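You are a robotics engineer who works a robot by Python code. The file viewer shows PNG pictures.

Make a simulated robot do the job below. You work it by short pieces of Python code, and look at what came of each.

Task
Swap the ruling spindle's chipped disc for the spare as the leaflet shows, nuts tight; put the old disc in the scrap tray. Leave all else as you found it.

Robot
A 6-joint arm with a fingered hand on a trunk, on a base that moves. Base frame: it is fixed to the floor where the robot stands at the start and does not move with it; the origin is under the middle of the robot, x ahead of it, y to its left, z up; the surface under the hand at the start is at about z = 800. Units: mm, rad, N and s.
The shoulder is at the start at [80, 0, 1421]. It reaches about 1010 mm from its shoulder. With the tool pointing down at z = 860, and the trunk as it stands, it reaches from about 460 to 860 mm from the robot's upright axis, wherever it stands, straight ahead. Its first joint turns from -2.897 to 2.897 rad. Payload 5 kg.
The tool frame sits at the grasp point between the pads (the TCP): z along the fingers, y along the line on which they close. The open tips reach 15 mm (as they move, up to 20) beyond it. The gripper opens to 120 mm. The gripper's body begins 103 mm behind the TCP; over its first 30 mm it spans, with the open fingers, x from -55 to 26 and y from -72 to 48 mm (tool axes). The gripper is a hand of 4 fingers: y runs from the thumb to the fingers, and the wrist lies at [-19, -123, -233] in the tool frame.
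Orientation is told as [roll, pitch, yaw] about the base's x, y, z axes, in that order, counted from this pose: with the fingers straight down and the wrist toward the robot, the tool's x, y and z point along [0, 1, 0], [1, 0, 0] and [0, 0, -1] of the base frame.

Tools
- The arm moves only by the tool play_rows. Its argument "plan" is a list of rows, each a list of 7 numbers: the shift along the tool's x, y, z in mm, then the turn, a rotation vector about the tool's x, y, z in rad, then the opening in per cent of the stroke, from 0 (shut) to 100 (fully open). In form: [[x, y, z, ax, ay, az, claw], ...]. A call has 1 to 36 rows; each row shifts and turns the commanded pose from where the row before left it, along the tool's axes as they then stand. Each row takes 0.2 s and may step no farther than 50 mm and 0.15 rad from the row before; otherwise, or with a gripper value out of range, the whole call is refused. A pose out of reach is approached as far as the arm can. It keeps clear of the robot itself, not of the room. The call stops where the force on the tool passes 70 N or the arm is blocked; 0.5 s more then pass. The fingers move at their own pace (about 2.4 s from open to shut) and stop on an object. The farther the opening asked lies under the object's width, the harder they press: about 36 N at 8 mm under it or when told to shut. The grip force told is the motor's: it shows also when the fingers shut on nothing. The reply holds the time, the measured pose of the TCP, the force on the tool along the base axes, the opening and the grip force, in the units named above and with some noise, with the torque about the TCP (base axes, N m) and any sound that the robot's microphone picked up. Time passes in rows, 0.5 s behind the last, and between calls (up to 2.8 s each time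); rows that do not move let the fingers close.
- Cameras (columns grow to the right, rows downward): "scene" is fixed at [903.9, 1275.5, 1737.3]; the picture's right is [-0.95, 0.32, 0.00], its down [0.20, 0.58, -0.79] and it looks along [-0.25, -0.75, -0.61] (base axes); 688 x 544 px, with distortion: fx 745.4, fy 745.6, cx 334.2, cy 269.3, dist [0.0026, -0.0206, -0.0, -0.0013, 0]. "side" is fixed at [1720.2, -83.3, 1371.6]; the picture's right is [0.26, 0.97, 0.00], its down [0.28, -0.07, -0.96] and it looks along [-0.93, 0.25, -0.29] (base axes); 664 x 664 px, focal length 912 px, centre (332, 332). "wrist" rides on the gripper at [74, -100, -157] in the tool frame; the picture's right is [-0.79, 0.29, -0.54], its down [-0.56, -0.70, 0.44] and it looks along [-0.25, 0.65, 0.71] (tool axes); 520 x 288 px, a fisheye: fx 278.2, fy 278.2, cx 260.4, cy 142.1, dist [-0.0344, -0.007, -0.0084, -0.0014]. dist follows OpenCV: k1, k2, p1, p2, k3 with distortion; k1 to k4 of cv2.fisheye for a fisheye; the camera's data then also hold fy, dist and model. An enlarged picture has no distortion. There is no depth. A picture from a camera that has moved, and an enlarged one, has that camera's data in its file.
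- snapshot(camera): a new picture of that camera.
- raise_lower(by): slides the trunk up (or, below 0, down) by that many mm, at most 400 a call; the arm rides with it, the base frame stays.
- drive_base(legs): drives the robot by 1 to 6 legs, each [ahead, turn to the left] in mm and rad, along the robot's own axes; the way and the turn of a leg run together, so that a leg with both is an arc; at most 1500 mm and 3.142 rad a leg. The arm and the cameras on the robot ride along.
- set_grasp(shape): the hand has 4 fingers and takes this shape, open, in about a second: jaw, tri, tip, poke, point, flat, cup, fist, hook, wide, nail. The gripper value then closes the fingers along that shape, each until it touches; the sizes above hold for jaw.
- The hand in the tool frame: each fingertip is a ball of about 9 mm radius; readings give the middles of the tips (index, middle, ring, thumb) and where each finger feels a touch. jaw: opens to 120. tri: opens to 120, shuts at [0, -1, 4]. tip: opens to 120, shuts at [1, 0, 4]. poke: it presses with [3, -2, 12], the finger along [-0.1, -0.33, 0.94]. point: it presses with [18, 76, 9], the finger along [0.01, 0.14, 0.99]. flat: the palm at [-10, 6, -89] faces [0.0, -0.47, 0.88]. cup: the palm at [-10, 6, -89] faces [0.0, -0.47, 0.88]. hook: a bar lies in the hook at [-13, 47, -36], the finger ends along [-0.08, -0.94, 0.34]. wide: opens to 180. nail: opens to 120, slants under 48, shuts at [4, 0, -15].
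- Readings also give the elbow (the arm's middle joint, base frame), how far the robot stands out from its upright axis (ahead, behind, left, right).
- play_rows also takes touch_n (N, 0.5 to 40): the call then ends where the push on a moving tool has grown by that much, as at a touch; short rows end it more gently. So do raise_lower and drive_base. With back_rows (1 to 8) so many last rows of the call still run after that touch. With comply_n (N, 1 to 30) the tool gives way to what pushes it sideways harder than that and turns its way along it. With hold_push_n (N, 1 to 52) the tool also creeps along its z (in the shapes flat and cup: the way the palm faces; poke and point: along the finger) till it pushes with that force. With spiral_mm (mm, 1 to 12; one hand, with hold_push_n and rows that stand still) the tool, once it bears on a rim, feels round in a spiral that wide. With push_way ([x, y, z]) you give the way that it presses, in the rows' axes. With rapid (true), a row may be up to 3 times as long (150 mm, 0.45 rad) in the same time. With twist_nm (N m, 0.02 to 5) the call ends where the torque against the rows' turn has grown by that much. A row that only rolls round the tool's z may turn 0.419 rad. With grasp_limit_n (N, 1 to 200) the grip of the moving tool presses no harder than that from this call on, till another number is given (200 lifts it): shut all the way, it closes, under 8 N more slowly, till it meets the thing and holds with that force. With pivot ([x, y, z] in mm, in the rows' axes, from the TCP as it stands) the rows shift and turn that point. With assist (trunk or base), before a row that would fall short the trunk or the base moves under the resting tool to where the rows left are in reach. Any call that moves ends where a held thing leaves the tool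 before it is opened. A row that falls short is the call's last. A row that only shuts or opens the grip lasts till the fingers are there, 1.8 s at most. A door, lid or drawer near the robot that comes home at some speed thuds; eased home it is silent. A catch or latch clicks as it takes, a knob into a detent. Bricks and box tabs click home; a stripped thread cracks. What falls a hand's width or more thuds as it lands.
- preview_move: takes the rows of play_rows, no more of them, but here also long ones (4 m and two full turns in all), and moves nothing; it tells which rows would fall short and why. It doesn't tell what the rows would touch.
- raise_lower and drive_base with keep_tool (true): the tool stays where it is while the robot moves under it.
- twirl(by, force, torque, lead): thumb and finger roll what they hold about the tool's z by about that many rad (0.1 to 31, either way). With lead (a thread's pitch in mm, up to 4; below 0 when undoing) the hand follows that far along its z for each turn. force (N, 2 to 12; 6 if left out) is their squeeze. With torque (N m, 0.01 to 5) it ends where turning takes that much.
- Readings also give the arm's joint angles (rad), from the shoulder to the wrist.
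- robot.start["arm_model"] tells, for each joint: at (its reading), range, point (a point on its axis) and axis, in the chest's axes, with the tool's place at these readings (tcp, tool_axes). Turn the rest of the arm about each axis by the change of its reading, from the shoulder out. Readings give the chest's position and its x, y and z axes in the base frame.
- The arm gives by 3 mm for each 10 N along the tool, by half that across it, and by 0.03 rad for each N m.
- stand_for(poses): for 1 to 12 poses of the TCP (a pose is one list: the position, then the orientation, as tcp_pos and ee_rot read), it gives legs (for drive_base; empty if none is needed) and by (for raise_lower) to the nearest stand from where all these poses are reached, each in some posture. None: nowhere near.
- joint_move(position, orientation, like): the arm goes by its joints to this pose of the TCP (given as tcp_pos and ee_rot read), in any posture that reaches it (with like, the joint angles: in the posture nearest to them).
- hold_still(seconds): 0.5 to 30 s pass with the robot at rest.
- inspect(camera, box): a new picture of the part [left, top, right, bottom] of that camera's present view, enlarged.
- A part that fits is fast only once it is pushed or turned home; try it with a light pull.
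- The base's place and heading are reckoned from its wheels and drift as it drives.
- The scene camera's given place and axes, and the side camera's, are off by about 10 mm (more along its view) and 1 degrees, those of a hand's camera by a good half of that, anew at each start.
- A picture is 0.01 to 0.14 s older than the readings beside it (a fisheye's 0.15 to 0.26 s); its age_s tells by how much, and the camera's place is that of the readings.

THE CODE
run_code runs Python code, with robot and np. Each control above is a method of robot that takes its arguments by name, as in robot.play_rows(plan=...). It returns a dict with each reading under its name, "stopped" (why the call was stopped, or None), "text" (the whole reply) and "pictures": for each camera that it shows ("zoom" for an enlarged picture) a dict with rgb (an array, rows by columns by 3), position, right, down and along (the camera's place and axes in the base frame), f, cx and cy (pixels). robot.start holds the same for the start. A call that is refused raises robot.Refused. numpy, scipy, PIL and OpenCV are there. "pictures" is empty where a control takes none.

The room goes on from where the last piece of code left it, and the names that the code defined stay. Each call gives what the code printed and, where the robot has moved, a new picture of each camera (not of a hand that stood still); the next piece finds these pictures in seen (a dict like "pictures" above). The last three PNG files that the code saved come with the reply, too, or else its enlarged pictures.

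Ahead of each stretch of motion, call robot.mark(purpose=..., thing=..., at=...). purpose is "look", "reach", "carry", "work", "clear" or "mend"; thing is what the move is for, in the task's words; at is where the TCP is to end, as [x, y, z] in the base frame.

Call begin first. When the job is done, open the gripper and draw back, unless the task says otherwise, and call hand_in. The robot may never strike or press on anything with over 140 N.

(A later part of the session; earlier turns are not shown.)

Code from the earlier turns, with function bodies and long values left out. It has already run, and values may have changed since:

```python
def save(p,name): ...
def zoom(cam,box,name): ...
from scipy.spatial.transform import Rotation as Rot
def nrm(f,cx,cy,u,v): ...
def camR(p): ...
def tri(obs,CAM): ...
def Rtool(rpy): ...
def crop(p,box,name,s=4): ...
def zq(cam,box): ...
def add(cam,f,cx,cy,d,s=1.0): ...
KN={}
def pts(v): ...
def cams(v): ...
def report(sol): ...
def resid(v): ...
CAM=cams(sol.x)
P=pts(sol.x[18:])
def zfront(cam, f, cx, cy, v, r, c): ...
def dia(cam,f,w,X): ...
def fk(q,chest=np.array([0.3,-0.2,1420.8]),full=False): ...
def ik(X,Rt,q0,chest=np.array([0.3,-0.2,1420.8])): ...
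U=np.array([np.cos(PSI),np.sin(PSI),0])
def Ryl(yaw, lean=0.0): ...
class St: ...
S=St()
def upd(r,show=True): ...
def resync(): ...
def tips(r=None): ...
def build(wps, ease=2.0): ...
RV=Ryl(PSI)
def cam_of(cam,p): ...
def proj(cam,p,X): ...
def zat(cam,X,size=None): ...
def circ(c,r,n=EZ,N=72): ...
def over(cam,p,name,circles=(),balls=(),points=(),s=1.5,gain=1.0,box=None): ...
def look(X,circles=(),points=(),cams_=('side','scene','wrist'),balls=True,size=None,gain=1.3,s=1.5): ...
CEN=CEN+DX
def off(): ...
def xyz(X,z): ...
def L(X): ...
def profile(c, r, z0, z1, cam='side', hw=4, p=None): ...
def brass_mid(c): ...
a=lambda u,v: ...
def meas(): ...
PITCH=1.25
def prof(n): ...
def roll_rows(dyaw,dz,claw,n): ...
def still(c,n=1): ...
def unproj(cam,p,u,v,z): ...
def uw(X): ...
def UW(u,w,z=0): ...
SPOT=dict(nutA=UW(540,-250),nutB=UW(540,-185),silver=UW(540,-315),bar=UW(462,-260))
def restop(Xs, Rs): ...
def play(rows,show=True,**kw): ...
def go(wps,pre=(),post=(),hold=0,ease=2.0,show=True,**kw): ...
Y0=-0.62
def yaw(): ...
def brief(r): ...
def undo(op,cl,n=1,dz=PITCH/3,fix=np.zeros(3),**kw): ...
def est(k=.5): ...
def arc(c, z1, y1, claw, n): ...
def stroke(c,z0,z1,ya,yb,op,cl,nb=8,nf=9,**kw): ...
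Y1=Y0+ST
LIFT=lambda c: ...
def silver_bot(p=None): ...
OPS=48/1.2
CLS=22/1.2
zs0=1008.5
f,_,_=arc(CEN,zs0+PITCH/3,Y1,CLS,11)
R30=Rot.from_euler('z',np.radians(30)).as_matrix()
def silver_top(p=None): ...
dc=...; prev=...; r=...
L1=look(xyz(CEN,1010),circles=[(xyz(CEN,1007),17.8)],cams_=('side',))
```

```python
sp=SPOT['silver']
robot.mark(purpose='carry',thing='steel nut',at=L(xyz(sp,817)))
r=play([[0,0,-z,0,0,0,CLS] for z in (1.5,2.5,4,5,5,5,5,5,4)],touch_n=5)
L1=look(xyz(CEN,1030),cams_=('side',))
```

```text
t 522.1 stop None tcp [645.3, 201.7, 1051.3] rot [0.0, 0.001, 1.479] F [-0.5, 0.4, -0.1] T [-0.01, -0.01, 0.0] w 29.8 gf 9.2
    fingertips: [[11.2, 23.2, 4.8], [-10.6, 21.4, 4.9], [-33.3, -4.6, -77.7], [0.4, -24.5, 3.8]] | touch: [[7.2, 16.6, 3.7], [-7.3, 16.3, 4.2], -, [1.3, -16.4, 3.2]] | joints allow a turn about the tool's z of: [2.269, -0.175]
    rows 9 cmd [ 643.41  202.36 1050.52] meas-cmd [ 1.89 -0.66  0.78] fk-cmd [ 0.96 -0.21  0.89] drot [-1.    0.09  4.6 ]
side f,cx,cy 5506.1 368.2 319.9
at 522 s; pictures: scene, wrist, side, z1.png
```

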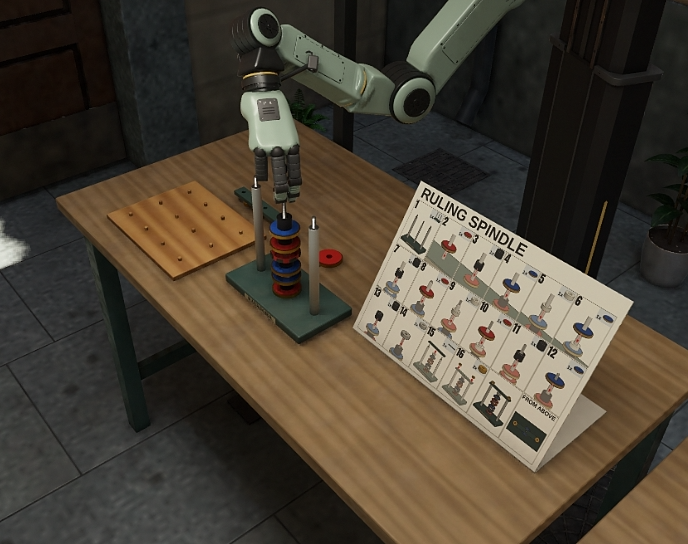

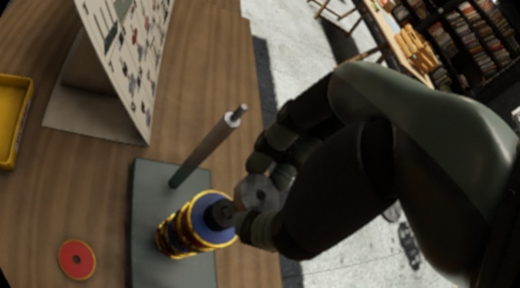

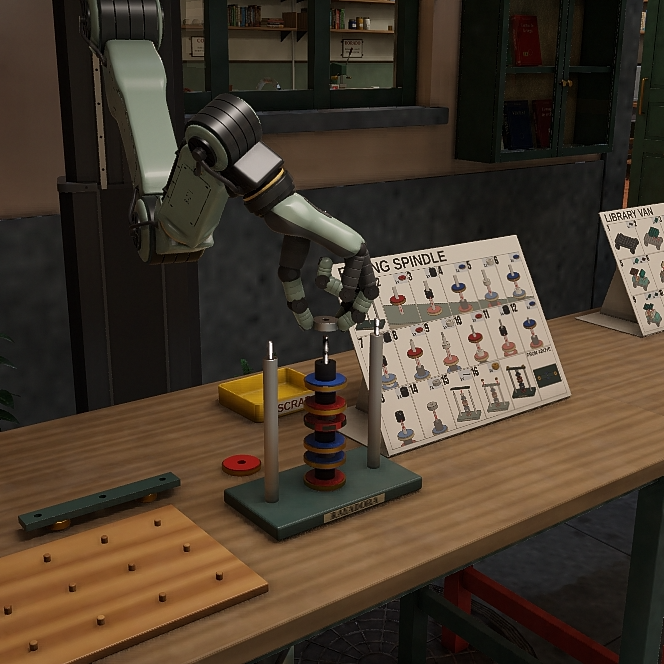

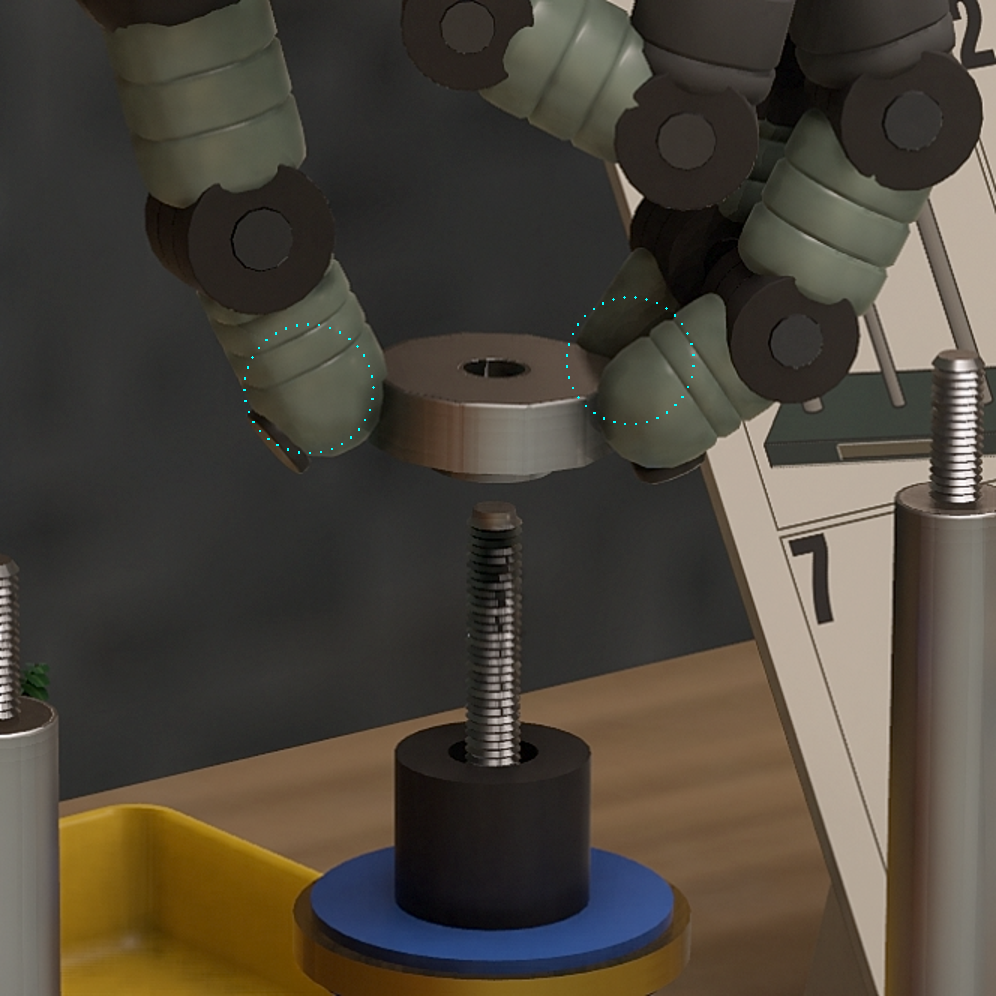

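```python
est(.8)
SPOT['silver']=UW(455,-255); sp=SPOT['silver']
r=go([dict(X=xyz(S.X,1064),b=10,v=14),dict(X=UW(540,-160,1058),R=Ryl(.9),b=70),dict(X=xyz(sp,890),R=RV,b=60),dict(X=xyz(sp,823),v=22)]); est()
r=go([dict(X=xyz(sp,812),v=3)],ease=0,touch_n=1.5)
ZS_TABLE=S.X[2]
L1=look(xyz(sp,815),cams_=('side',))
if r['stopped'] and S.X[2]<818.5:
    robot.mark(purpose='clear',thing='steel nut',at=L(xyz(sp,860)))
    r=play(still(OPS),show=False)
    robot.mark(purpose='reach',thing='top black spacer',at=L(xyz(CEN,988.3)))
    r=go([dict(X=xyz(sp,880),b=30,v=25),dict(X=UW(540,-160,1080),b=90),dict(X=xyz(CEN,1078),b=30,w=42),dict(X=xyz(CEN,988.3),v=18)]); est()
    p=zat('side',xyz(CEN,990)); over('side',p,'z2.png',[(xyz(CEN,992.5),14)],tips()[[0,1,3]],gain=1.3)
    p=zat('scene',xyz(CEN,990)); over('scene',p,'z3.png',[(xyz(CEN,992.5),14)],tips()[[0,1,3]],gain=1.3)
```

```text
t 526.1 stop None tcp [520.9, -67.5, 820.9] rot [0.006, -0.001, 0.393] F [1.1, 0.2, -0.4] T [0.0, 0.0, -0.03] w 29.9 gf 9.3
    fingertips: [[11.2, 23.2, 4.8], [-10.6, 21.4, 4.9], [-33.3, -4.6, -77.7], [0.4, -24.5, 3.8]] | touch: [[7.0, 16.5, 4.4], [-8.2, 15.9, 4.2], -, [1.8, -15.2, 2.7]] | joints allow a turn about the tool's z of: [2.269, -1.396]
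    rows 18 cmd [517.33 -66.49 823.  ] meas-cmd [ 3.57 -1.01 -2.1 ] fk-cmd [ 0.93  0.46 -1.52] drot [ 5.93  1.34 10.  ]
t 527.6 stop stopped in row 4: the force on the tool changed by as much as was asked; the commanded pose now lies on the row's line, as far along as the tool got tcp [517.6, -67.0, 816.1] rot [0.006, -0.001, 0.393] F [-0.1, -0.6, -0.7] T [0.02, -0.02, 0.0] w 30.1 gf 9.3
    fingertips: [[10.8, 23.1, 3.4], [-10.6, 21.4, 4.9], [-33.3, -4.6, -77.7], [1.3, -24.8, 2.8]] | touch: [[7.5, 16.7, 4.7], [-8.0, 15.8, 3.4], -, [1.2, -16.8, 3.1]] | joints allow a turn about the tool's z of: [2.269, -1.396] | stopped in row 4: the force on the tool changed by as much as was asked; the commanded pose now lies on the row's line, as far along as the tool got
    rows 4 cmd [517.72 -66.54 815.47] meas-cmd [-0.12 -0.46  0.63] fk-cmd [-1.02  0.06 -0.56] drot [ 5.93  1.34 10.  ]
side f,cx,cy 5506.1 1641.9 -495.0
t 533.7 stop None tcp [643.8, 202.9, 986.7] rot [-0.001, -0.001, 0.392] F [0.1, 0.0, 0.3] T [-0.01, 0.03, -0.01] w 41.8 gf 0.0
    fingertips: [[10.6, 29.4, 4.5], [-11.4, 30.1, 5.2], [-33.9, -8.3, -64.9], [-0.6, -31.9, 4.2]] | joints allow a turn about the tool's z of: [1.396, -1.571]
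    rows 21 cmd [645.51 203.37 988.3 ] meas-cmd [-1.71 -0.47 -1.6 ] fk-cmd [-1.95  0.48 -1.06] drot [-0.55 -1.3   9.  ]
at 534 s; pictures: scene, wrist, side, z1.png, z2.png, z3.png
```

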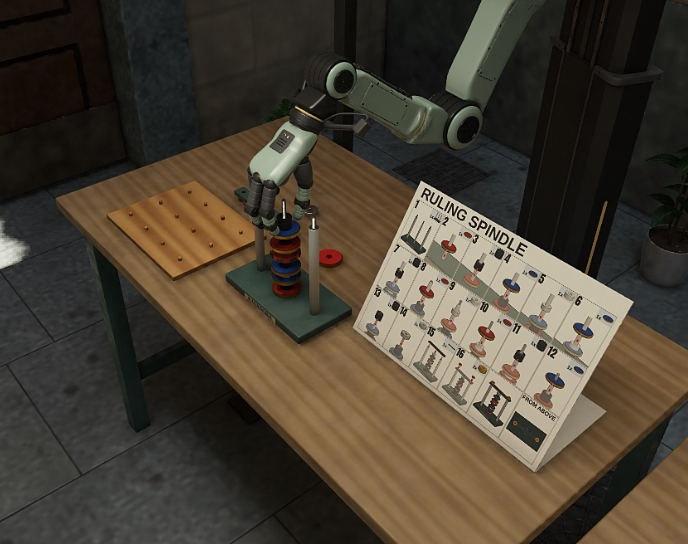

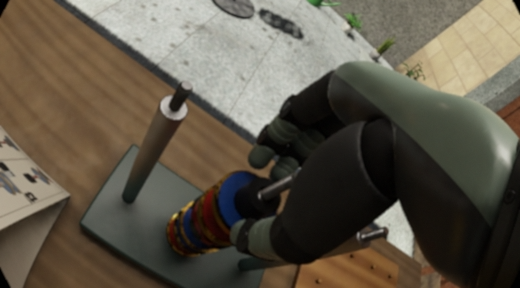

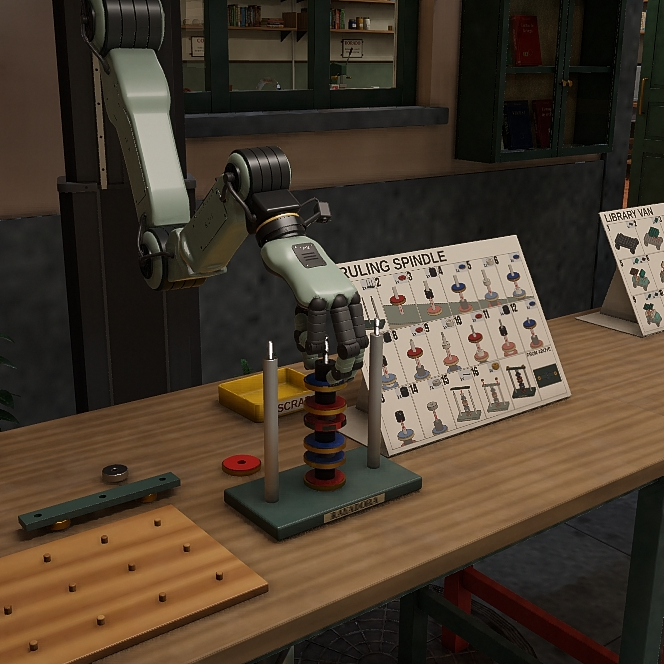

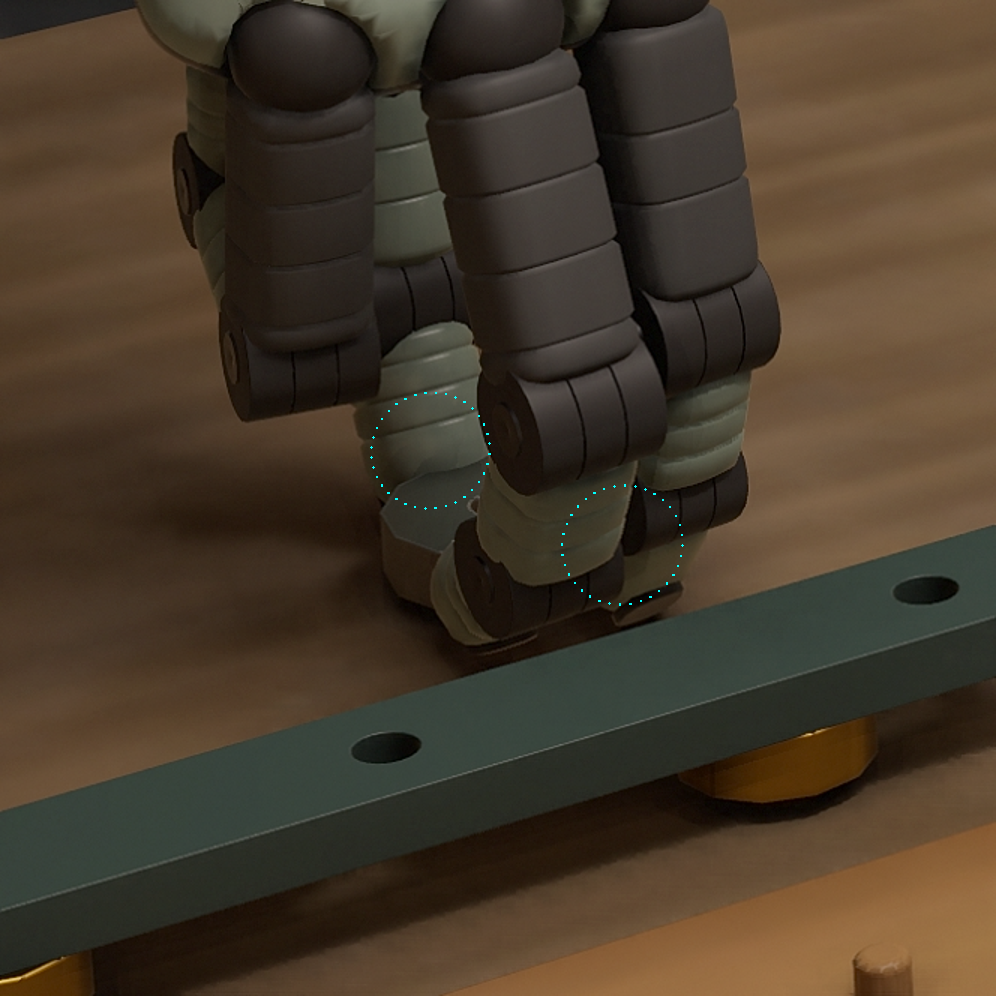

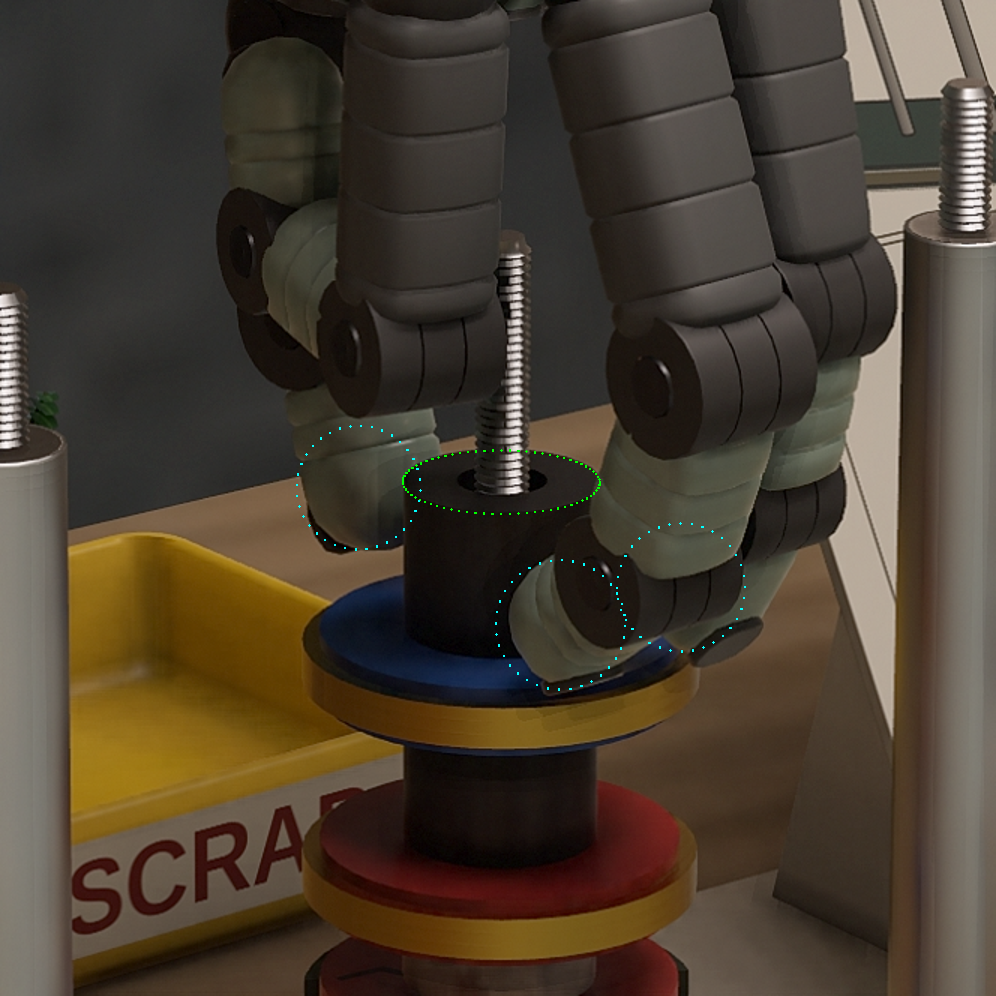

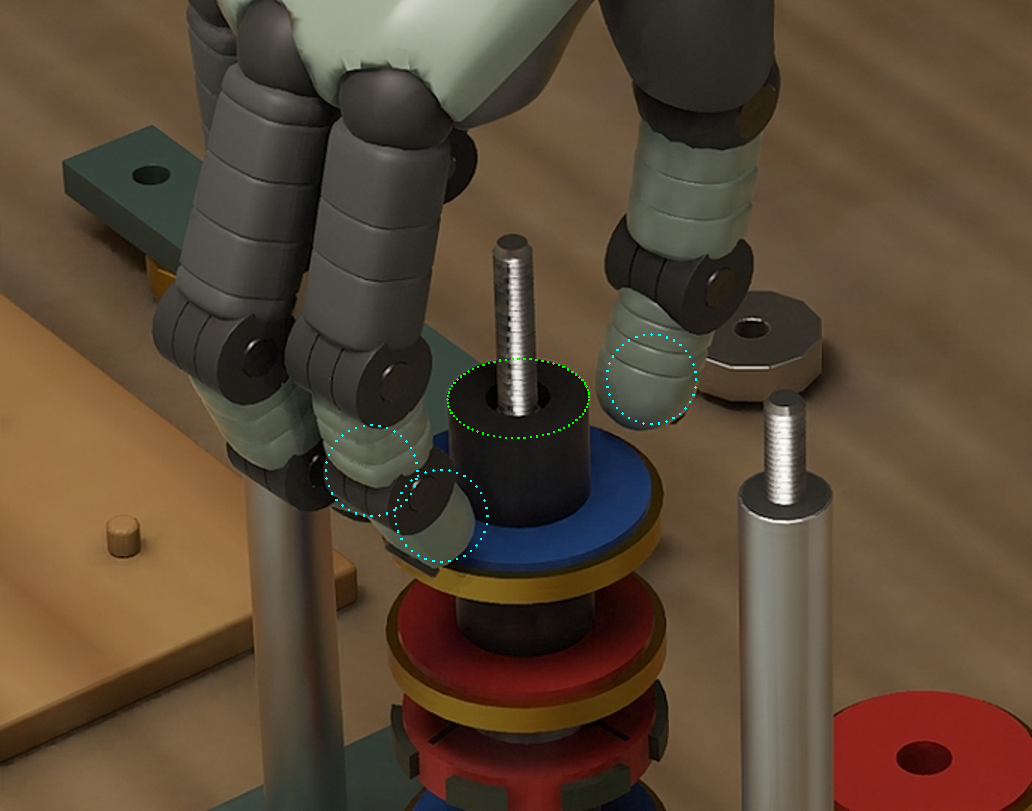

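```python
DX=np.array([-1.3,-0.9,0])
for c in ('scene','side'): CAM[c]=(CAM[c][0]+DX,CAM[c][1])
for k in P:
    if k not in KN: P[k]=P[k]+DX
CEN=CEN+DX; nA=P['nutA'].copy(); nB=P['nutB'].copy()
def est(k=.5,kr=.4):
    F=np.array(S.r['contact_force']); Ft=S.R.T@F
    give=S.R@(Ft*np.array([.15,.15,.3])) if np.linalg.norm(F)>1.5 else 0
    e=.5*(S.Xm+meas()[2])-give-S.X; S.X=S.X+k*e
    if np.linalg.norm(F)<2.5: S.R=Rot.from_rotvec(kr*Rot.from_matrix(S.Rm@S.R.T).as_rotvec()).as_matrix()@S.R
    return e
est(.3,.7)
def up(z1,**kw):
    kw.setdefault('touch_n',6)
    return go([dict(X=xyz(S.X,z1),v=5)],ease=1.5,**kw)
PEG=dict(sp13=P['peg02'],d12=P['peg11'],sp11=P['peg10'],d10=P['peg00'],sp9=P['peg01'])
ZB=811.0
CLP=14/1.2
r=go([dict(X=xyz(CEN,988.3),R=RV)],ease=0,post=still(CLP,2),grasp_limit_n=10)
sp=PEG['sp13']
robot.mark(purpose='carry',thing='top black spacer',at=L(xyz(sp,829)))
r=up(1050)
if not r['stopped']:
    est()
    r=go([dict(X=xyz(CEN,1066),b=10,v=14),dict(X=UW(650,-270,1066),b=70),dict(X=xyz(sp,900),b=50),dict(X=xyz(sp,840),v=22)]); est()
    L1=look(xyz(sp,825),circles=[(xyz(sp,819),4),(xyz(sp,840-17.6),14)],balls=False)
```

```text
t 535.6 stop None tcp [643.3, 201.8, 988.9] rot [0.0, 0.001, 0.38] F [-2.6, -1.3, 1.1] T [-0.01, 0.0, 0.02] w 22.4 gf 10.0
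    mean force: [-2.34, -1.27, 0.2] | fingertips: [[10.6, 18.6, 3.5], [-11.3, 18.8, 4.3], [-32.5, -7.2, -75.0], [0.0, -19.2, 3.7]] | touch: [[6.8, 13.3, 3.6], [-7.0, 12.8, 4.2], -, [-0.2, -11.8, 2.7]] | joints allow a turn about the tool's z of: [1.396, -1.571]
    rows 3 cmd [644.21 202.47 988.3 ] meas-cmd [-0.91 -0.67  0.6 ] fk-cmd [-1.25  0.17  0.89] drot [-0.37  0.93 -3.  ]
t 538.8 stop None tcp [644.3, 201.4, 1050.2] rot [0.0, 0.0, 0.38] F [0.0, -0.2, 0.0] T [0.0, -0.02, 0.03] w 22.3 gf 9.6
    fingertips: [[10.6, 18.6, 3.5], [-11.3, 18.8, 4.3], [-33.1, -4.9, -77.6], [0.0, -19.2, 3.7]] | touch: [[7.0, 14.2, 3.9], [-7.2, 12.8, 3.9], -, [0.4, -11.5, 3.0]] | joints allow a turn about the tool's z of: [1.222, -1.222]
    rows 14 cmd [ 644.21  202.47 1050.  ] meas-cmd [ 0.09 -1.07  0.2 ] fk-cmd [-0.1   1.73  0.98] drot [ 0. -0. -3.]
t 543.0 stop None tcp [739.4, -153.7, 839.6] rot [0.0, 0.001, 0.379] F [0.2, 0.7, 0.3] T [0.03, 0.0, 0.02] w 21.2 gf 10.5
    fingertips: [[10.6, 18.6, 3.5], [-11.3, 18.8, 4.3], [-33.1, -4.9, -77.6], [-1.0, -18.5, 3.3]] | touch: [[6.9, 13.5, 4.2], [-6.9, 13.2, 4.6], -, [-0.1, -11.1, 2.8]] | joints allow a turn about the tool's z of: [2.094, -0.524]
    rows 19 cmd [ 738.3  -152.44  840.  ] meas-cmd [ 1.1  -1.26 -0.4 ] fk-cmd [-0.3  -0.34 -0.14] drot [-0.37  0.93 -2.8 ]
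side f,cx,cy 5506.1 2004.1 -990.0
scene f,cx,cy 4504.2 1123.6 686.1
wrist f,cx,cy 998.3 299.1 15.0
at 543 s; pictures: scene, wrist, side, z1.png, z2.png, z3.png
```

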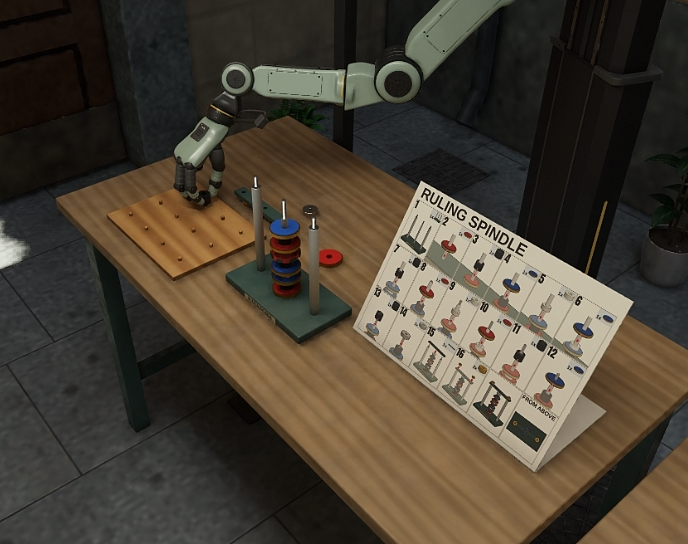

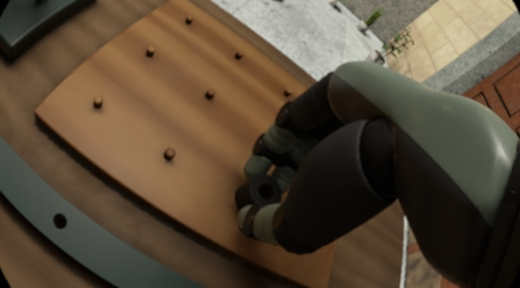

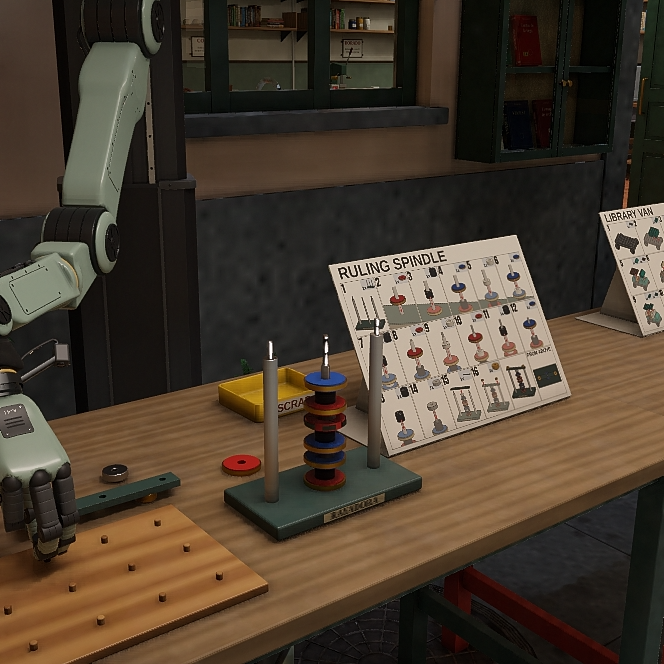

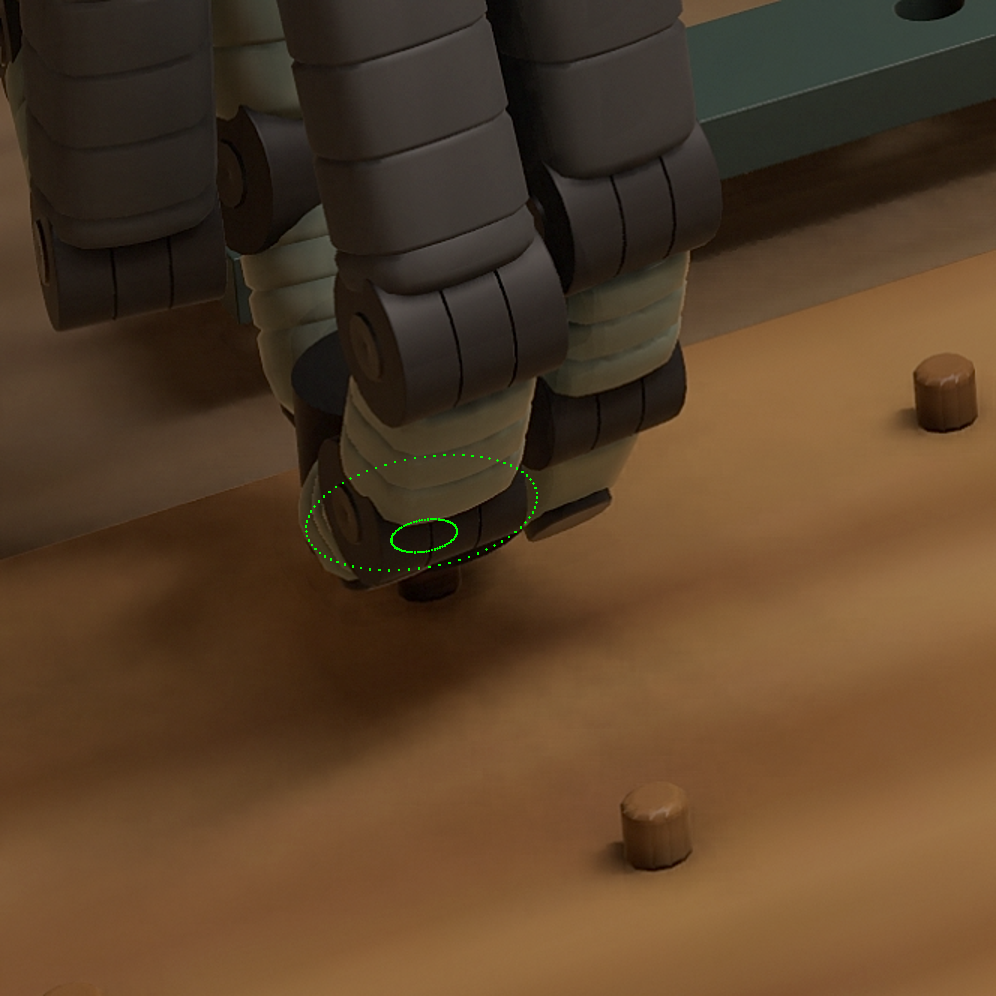

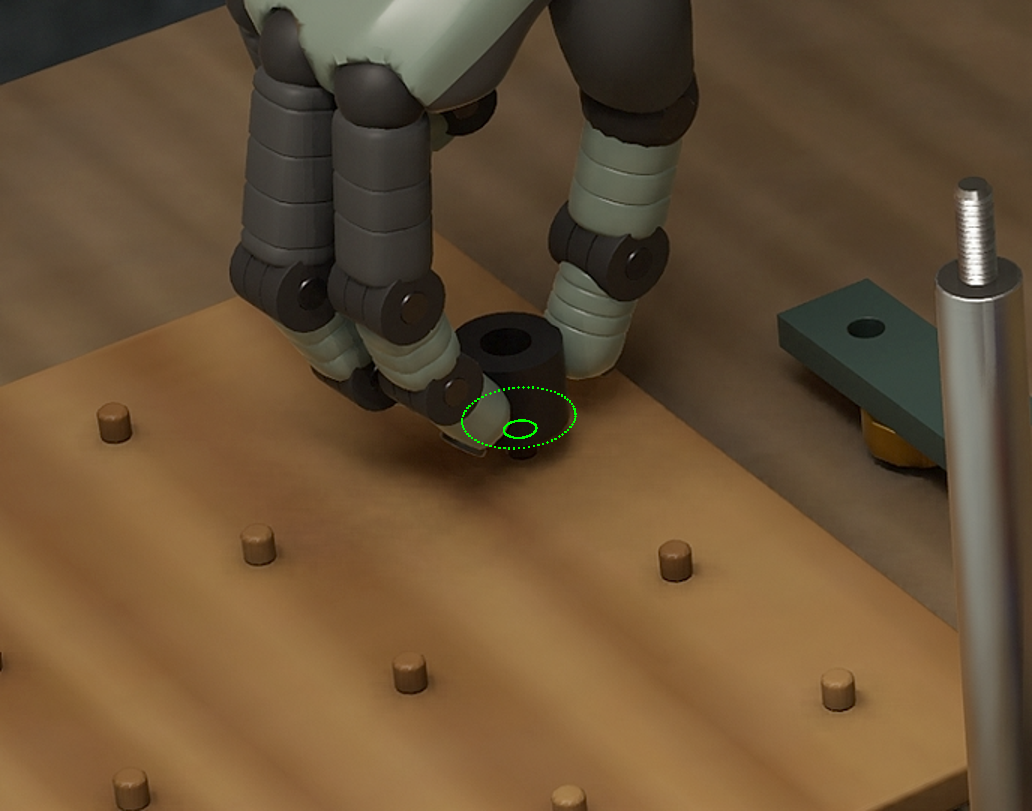

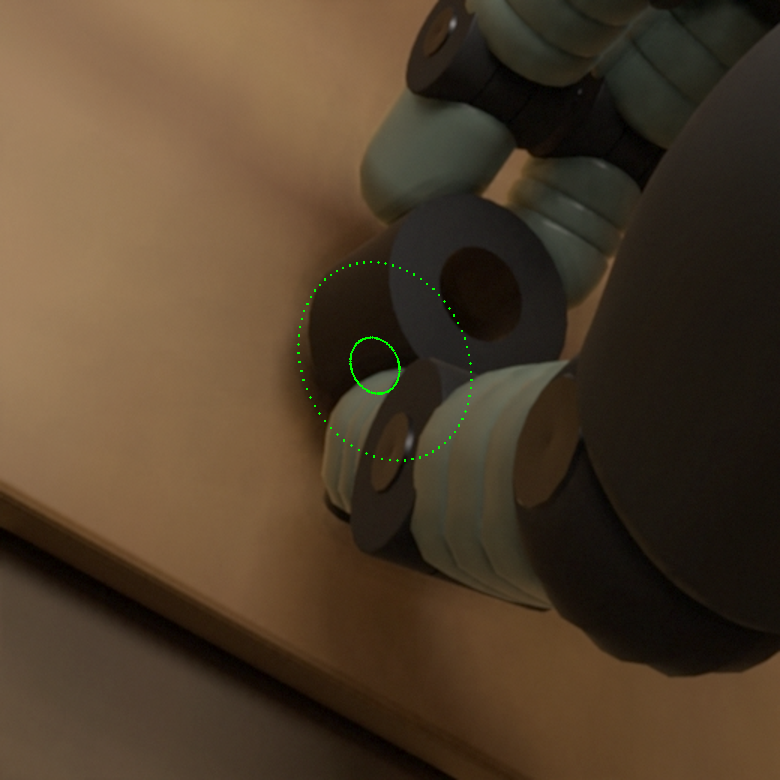

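```python
r=go([dict(X=xyz(sp,836)-1.2*U,v=3,b=2),dict(X=xyz(sp,824)-1.2*U,v=4)],ease=0,touch_n=2)
print('expected',ZB+17.6)
REST={'sp13':(S.X.copy(),S.R.copy())}
if r['stopped'] and S.X[2]<831:
    robot.mark(purpose='clear',thing='top black spacer',at=L(xyz(sp,870)))
    r=play(still(40/1.2),show=False)
    robot.mark(purpose='reach',thing='top blue disc',at=L(xyz(CEN,974)))
    r=go([dict(X=xyz(S.X,890),b=30,v=25),dict(X=UW(660,-290,1080),b=90,w=60),dict(X=xyz(CEN,1078),b=30,w=70),dict(X=xyz(CEN,974.5),v=18)]); est()
    p=zat('side',xyz(CEN,980)); over('side',p,'z1.png',[(xyz(CEN,969),28.6)],tips()[[0,1,3]],gain=1.3)
    p=zat('scene',xyz(CEN,980)); over('scene',p,'z2.png',[(xyz(CEN,969),28.6)],tips()[[0,1,3]],gain=1.3)
    p=zat('side',xyz(sp,820)); over('side',p,'z3.png',[(xyz(sp,833),14)],gain=1.3,s=1)
```

```text
t 544.6 stop stopped in row 5: the force on the tool changed by as much as was asked; the commanded pose now lies on the row's line, as far along as the tool got tcp [737.7, -152.3, 830.4] rot [0.0, 0.0, 0.38] F [-0.3, 0.3, -0.3] T [0.04, 0.03, -0.04] w 22.2 gf 9.6
    fingertips: [[10.6, 18.6, 3.5], [-11.3, 18.8, 4.3], [-33.1, -4.9, -77.6], [-0.5, -19.6, 2.7]] | touch: [[6.9, 14.2, 3.5], [-6.9, 13.6, 3.9], -, [0.5, -11.0, 2.3]] | joints allow a turn about the tool's z of: [2.094, -0.524] | stopped in row 5: the force on the tool changed by as much as was asked; the commanded pose now lies on the row's line, as far along as the tool got
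    rows 5 cmd [ 737.19 -152.89  829.49] meas-cmd [0.51 0.59 0.91] fk-cmd [ 0.14  1.1  -0.83] drot [ 0.15 -0.37 -0.68]
expected 828.6
t 551.2 stop None tcp [643.9, 203.3, 974.9] rot [0.0, 0.001, 0.38] F [-0.8, -0.1, -0.2] T [-0.02, 0.02, 0.0] w 68.1 gf 0.1
    fingertips: [[12.3, 42.7, 3.3], [-11.2, 43.2, 4.1], [-33.0, -8.4, -65.7], [0.3, -45.0, 3.2]] | joints allow a turn about the tool's z of: [1.571, -1.745]
    rows 23 cmd [644.21 202.47 974.5 ] meas-cmd [-0.31  0.83  0.4 ] fk-cmd [-1.7   0.7  -0.08] drot [-0.22  0.56 -0.68]
at 551 s; pictures: scene, wrist, side, z1.png, z2.png, z3.png
```

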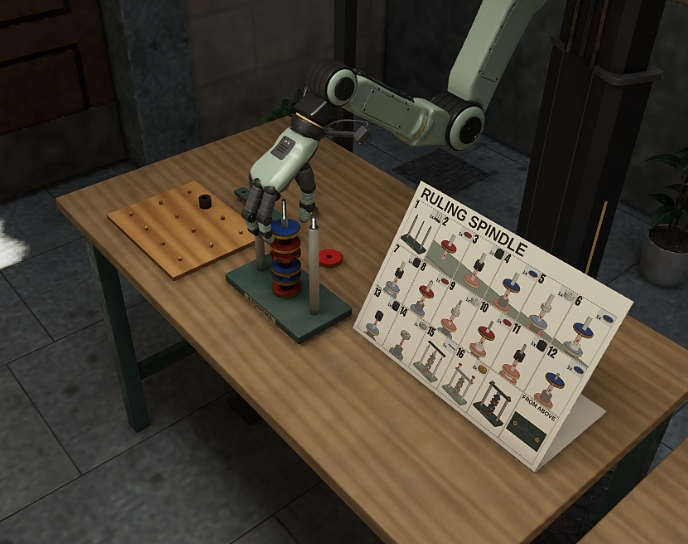

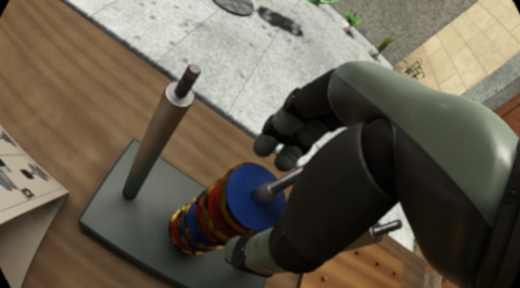

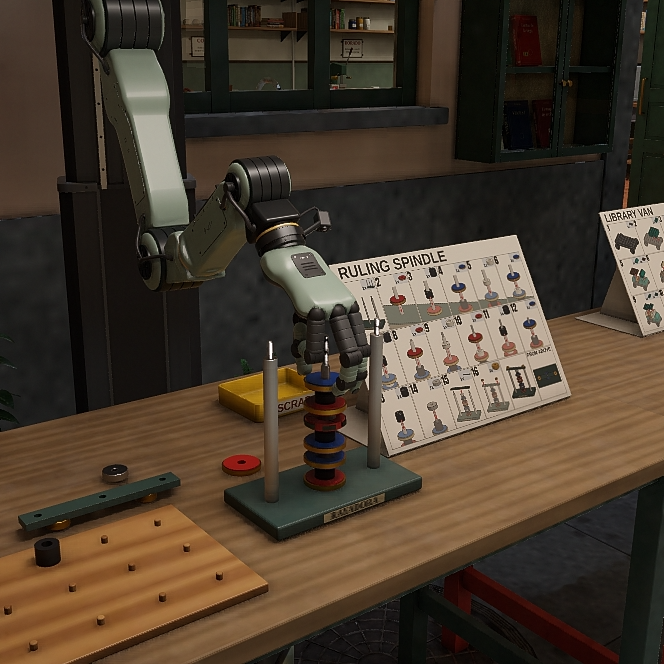

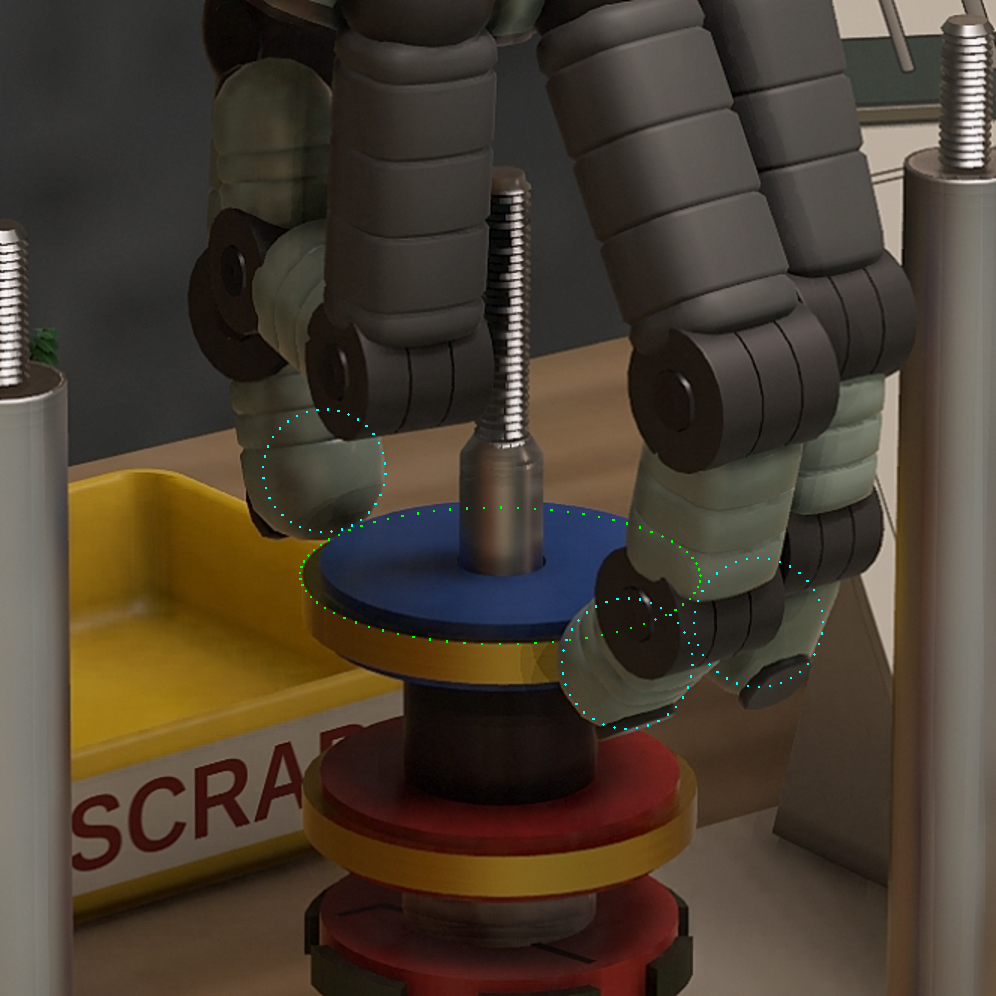

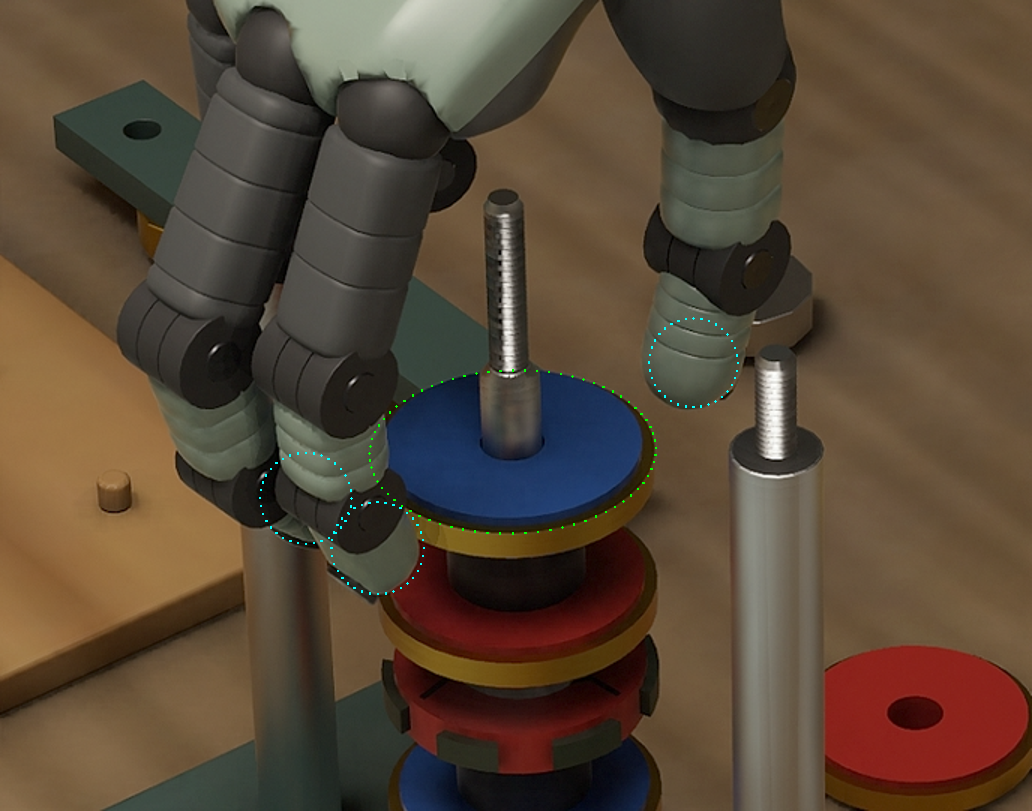

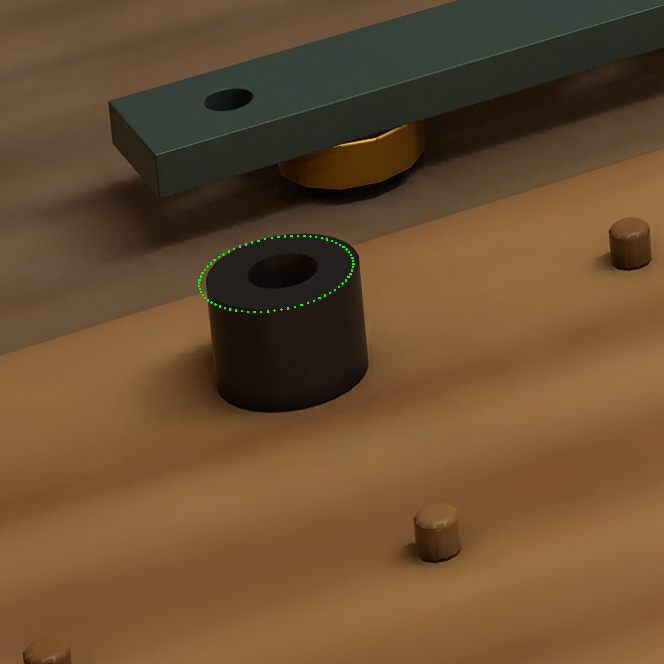

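```python
CLD=42/1.2; OPD=70/1.2
r=go([dict(X=xyz(CEN,974.0)-.7*U,R=RV)],ease=0,post=still(CLD,2),grasp_limit_n=10)
sp=PEG['d12']
robot.mark(purpose='carry',thing='top blue disc',at=L(xyz(sp,825)))
r=up(1046)
L1=look(xyz(CEN,1035),circles=[(xyz(CEN,S.X[2]-5),28.6)],balls=False)
```

```text
t 553.1 stop None tcp [643.6, 201.7, 974.9] rot [0.0, 0.0, 0.38] F [0.8, 0.1, 0.3] T [-0.04, -0.05, 0.02] w 48.8 gf 10.2
    mean force: [0.12, 0.21, 0.36] | fingertips: [[10.7, 33.0, 4.6], [-11.5, 32.2, 4.6], [-32.7, -6.8, -73.5], [-0.1, -34.5, 2.4]] | touch: [[9.3, 28.0, 5.6], [-8.8, 26.0, 4.6], -, [1.3, -27.7, 3.0]] | joints allow a turn about the tool's z of: [1.571, -1.745]
    rows 3 cmd [643.56 202.21 974.  ] meas-cmd [ 0.04 -0.51  0.9 ] fk-cmd [-0.6   0.45  0.58] drot [ 0. -0. -3.]
t 556.8 stop None tcp [645.2, 202.0, 1046.8] rot [0.0, 0.001, 0.38] F [0.0, -0.9, -0.6] T [0.03, -0.01, -0.01] w 48.8 gf 10.0
    fingertips: [[10.7, 33.0, 4.6], [-11.5, 32.2, 4.6], [-33.5, -4.9, -78.0], [-0.1, -34.5, 2.4]] | touch: [[10.2, 26.3, 5.0], [-9.8, 25.9, 3.8], -, [0.7, -28.2, 2.8]] | joints allow a turn about the tool's z of: [1.222, -1.222]
    rows 16 cmd [ 643.56  202.21 1046.  ] meas-cmd [ 1.64 -0.21  0.8 ] fk-cmd [-0.14  0.45  0.67] drot [-0.37  0.93 -3.  ]
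side f,cx,cy 5506.1 368.2 338.0
scene f,cx,cy 4500.9 646.8 710.1
wrist f,cx,cy 1004.9 294.9 26.0
at 557 s; pictures: scene, wrist, side, z1.png, z2.png, z3.png
```

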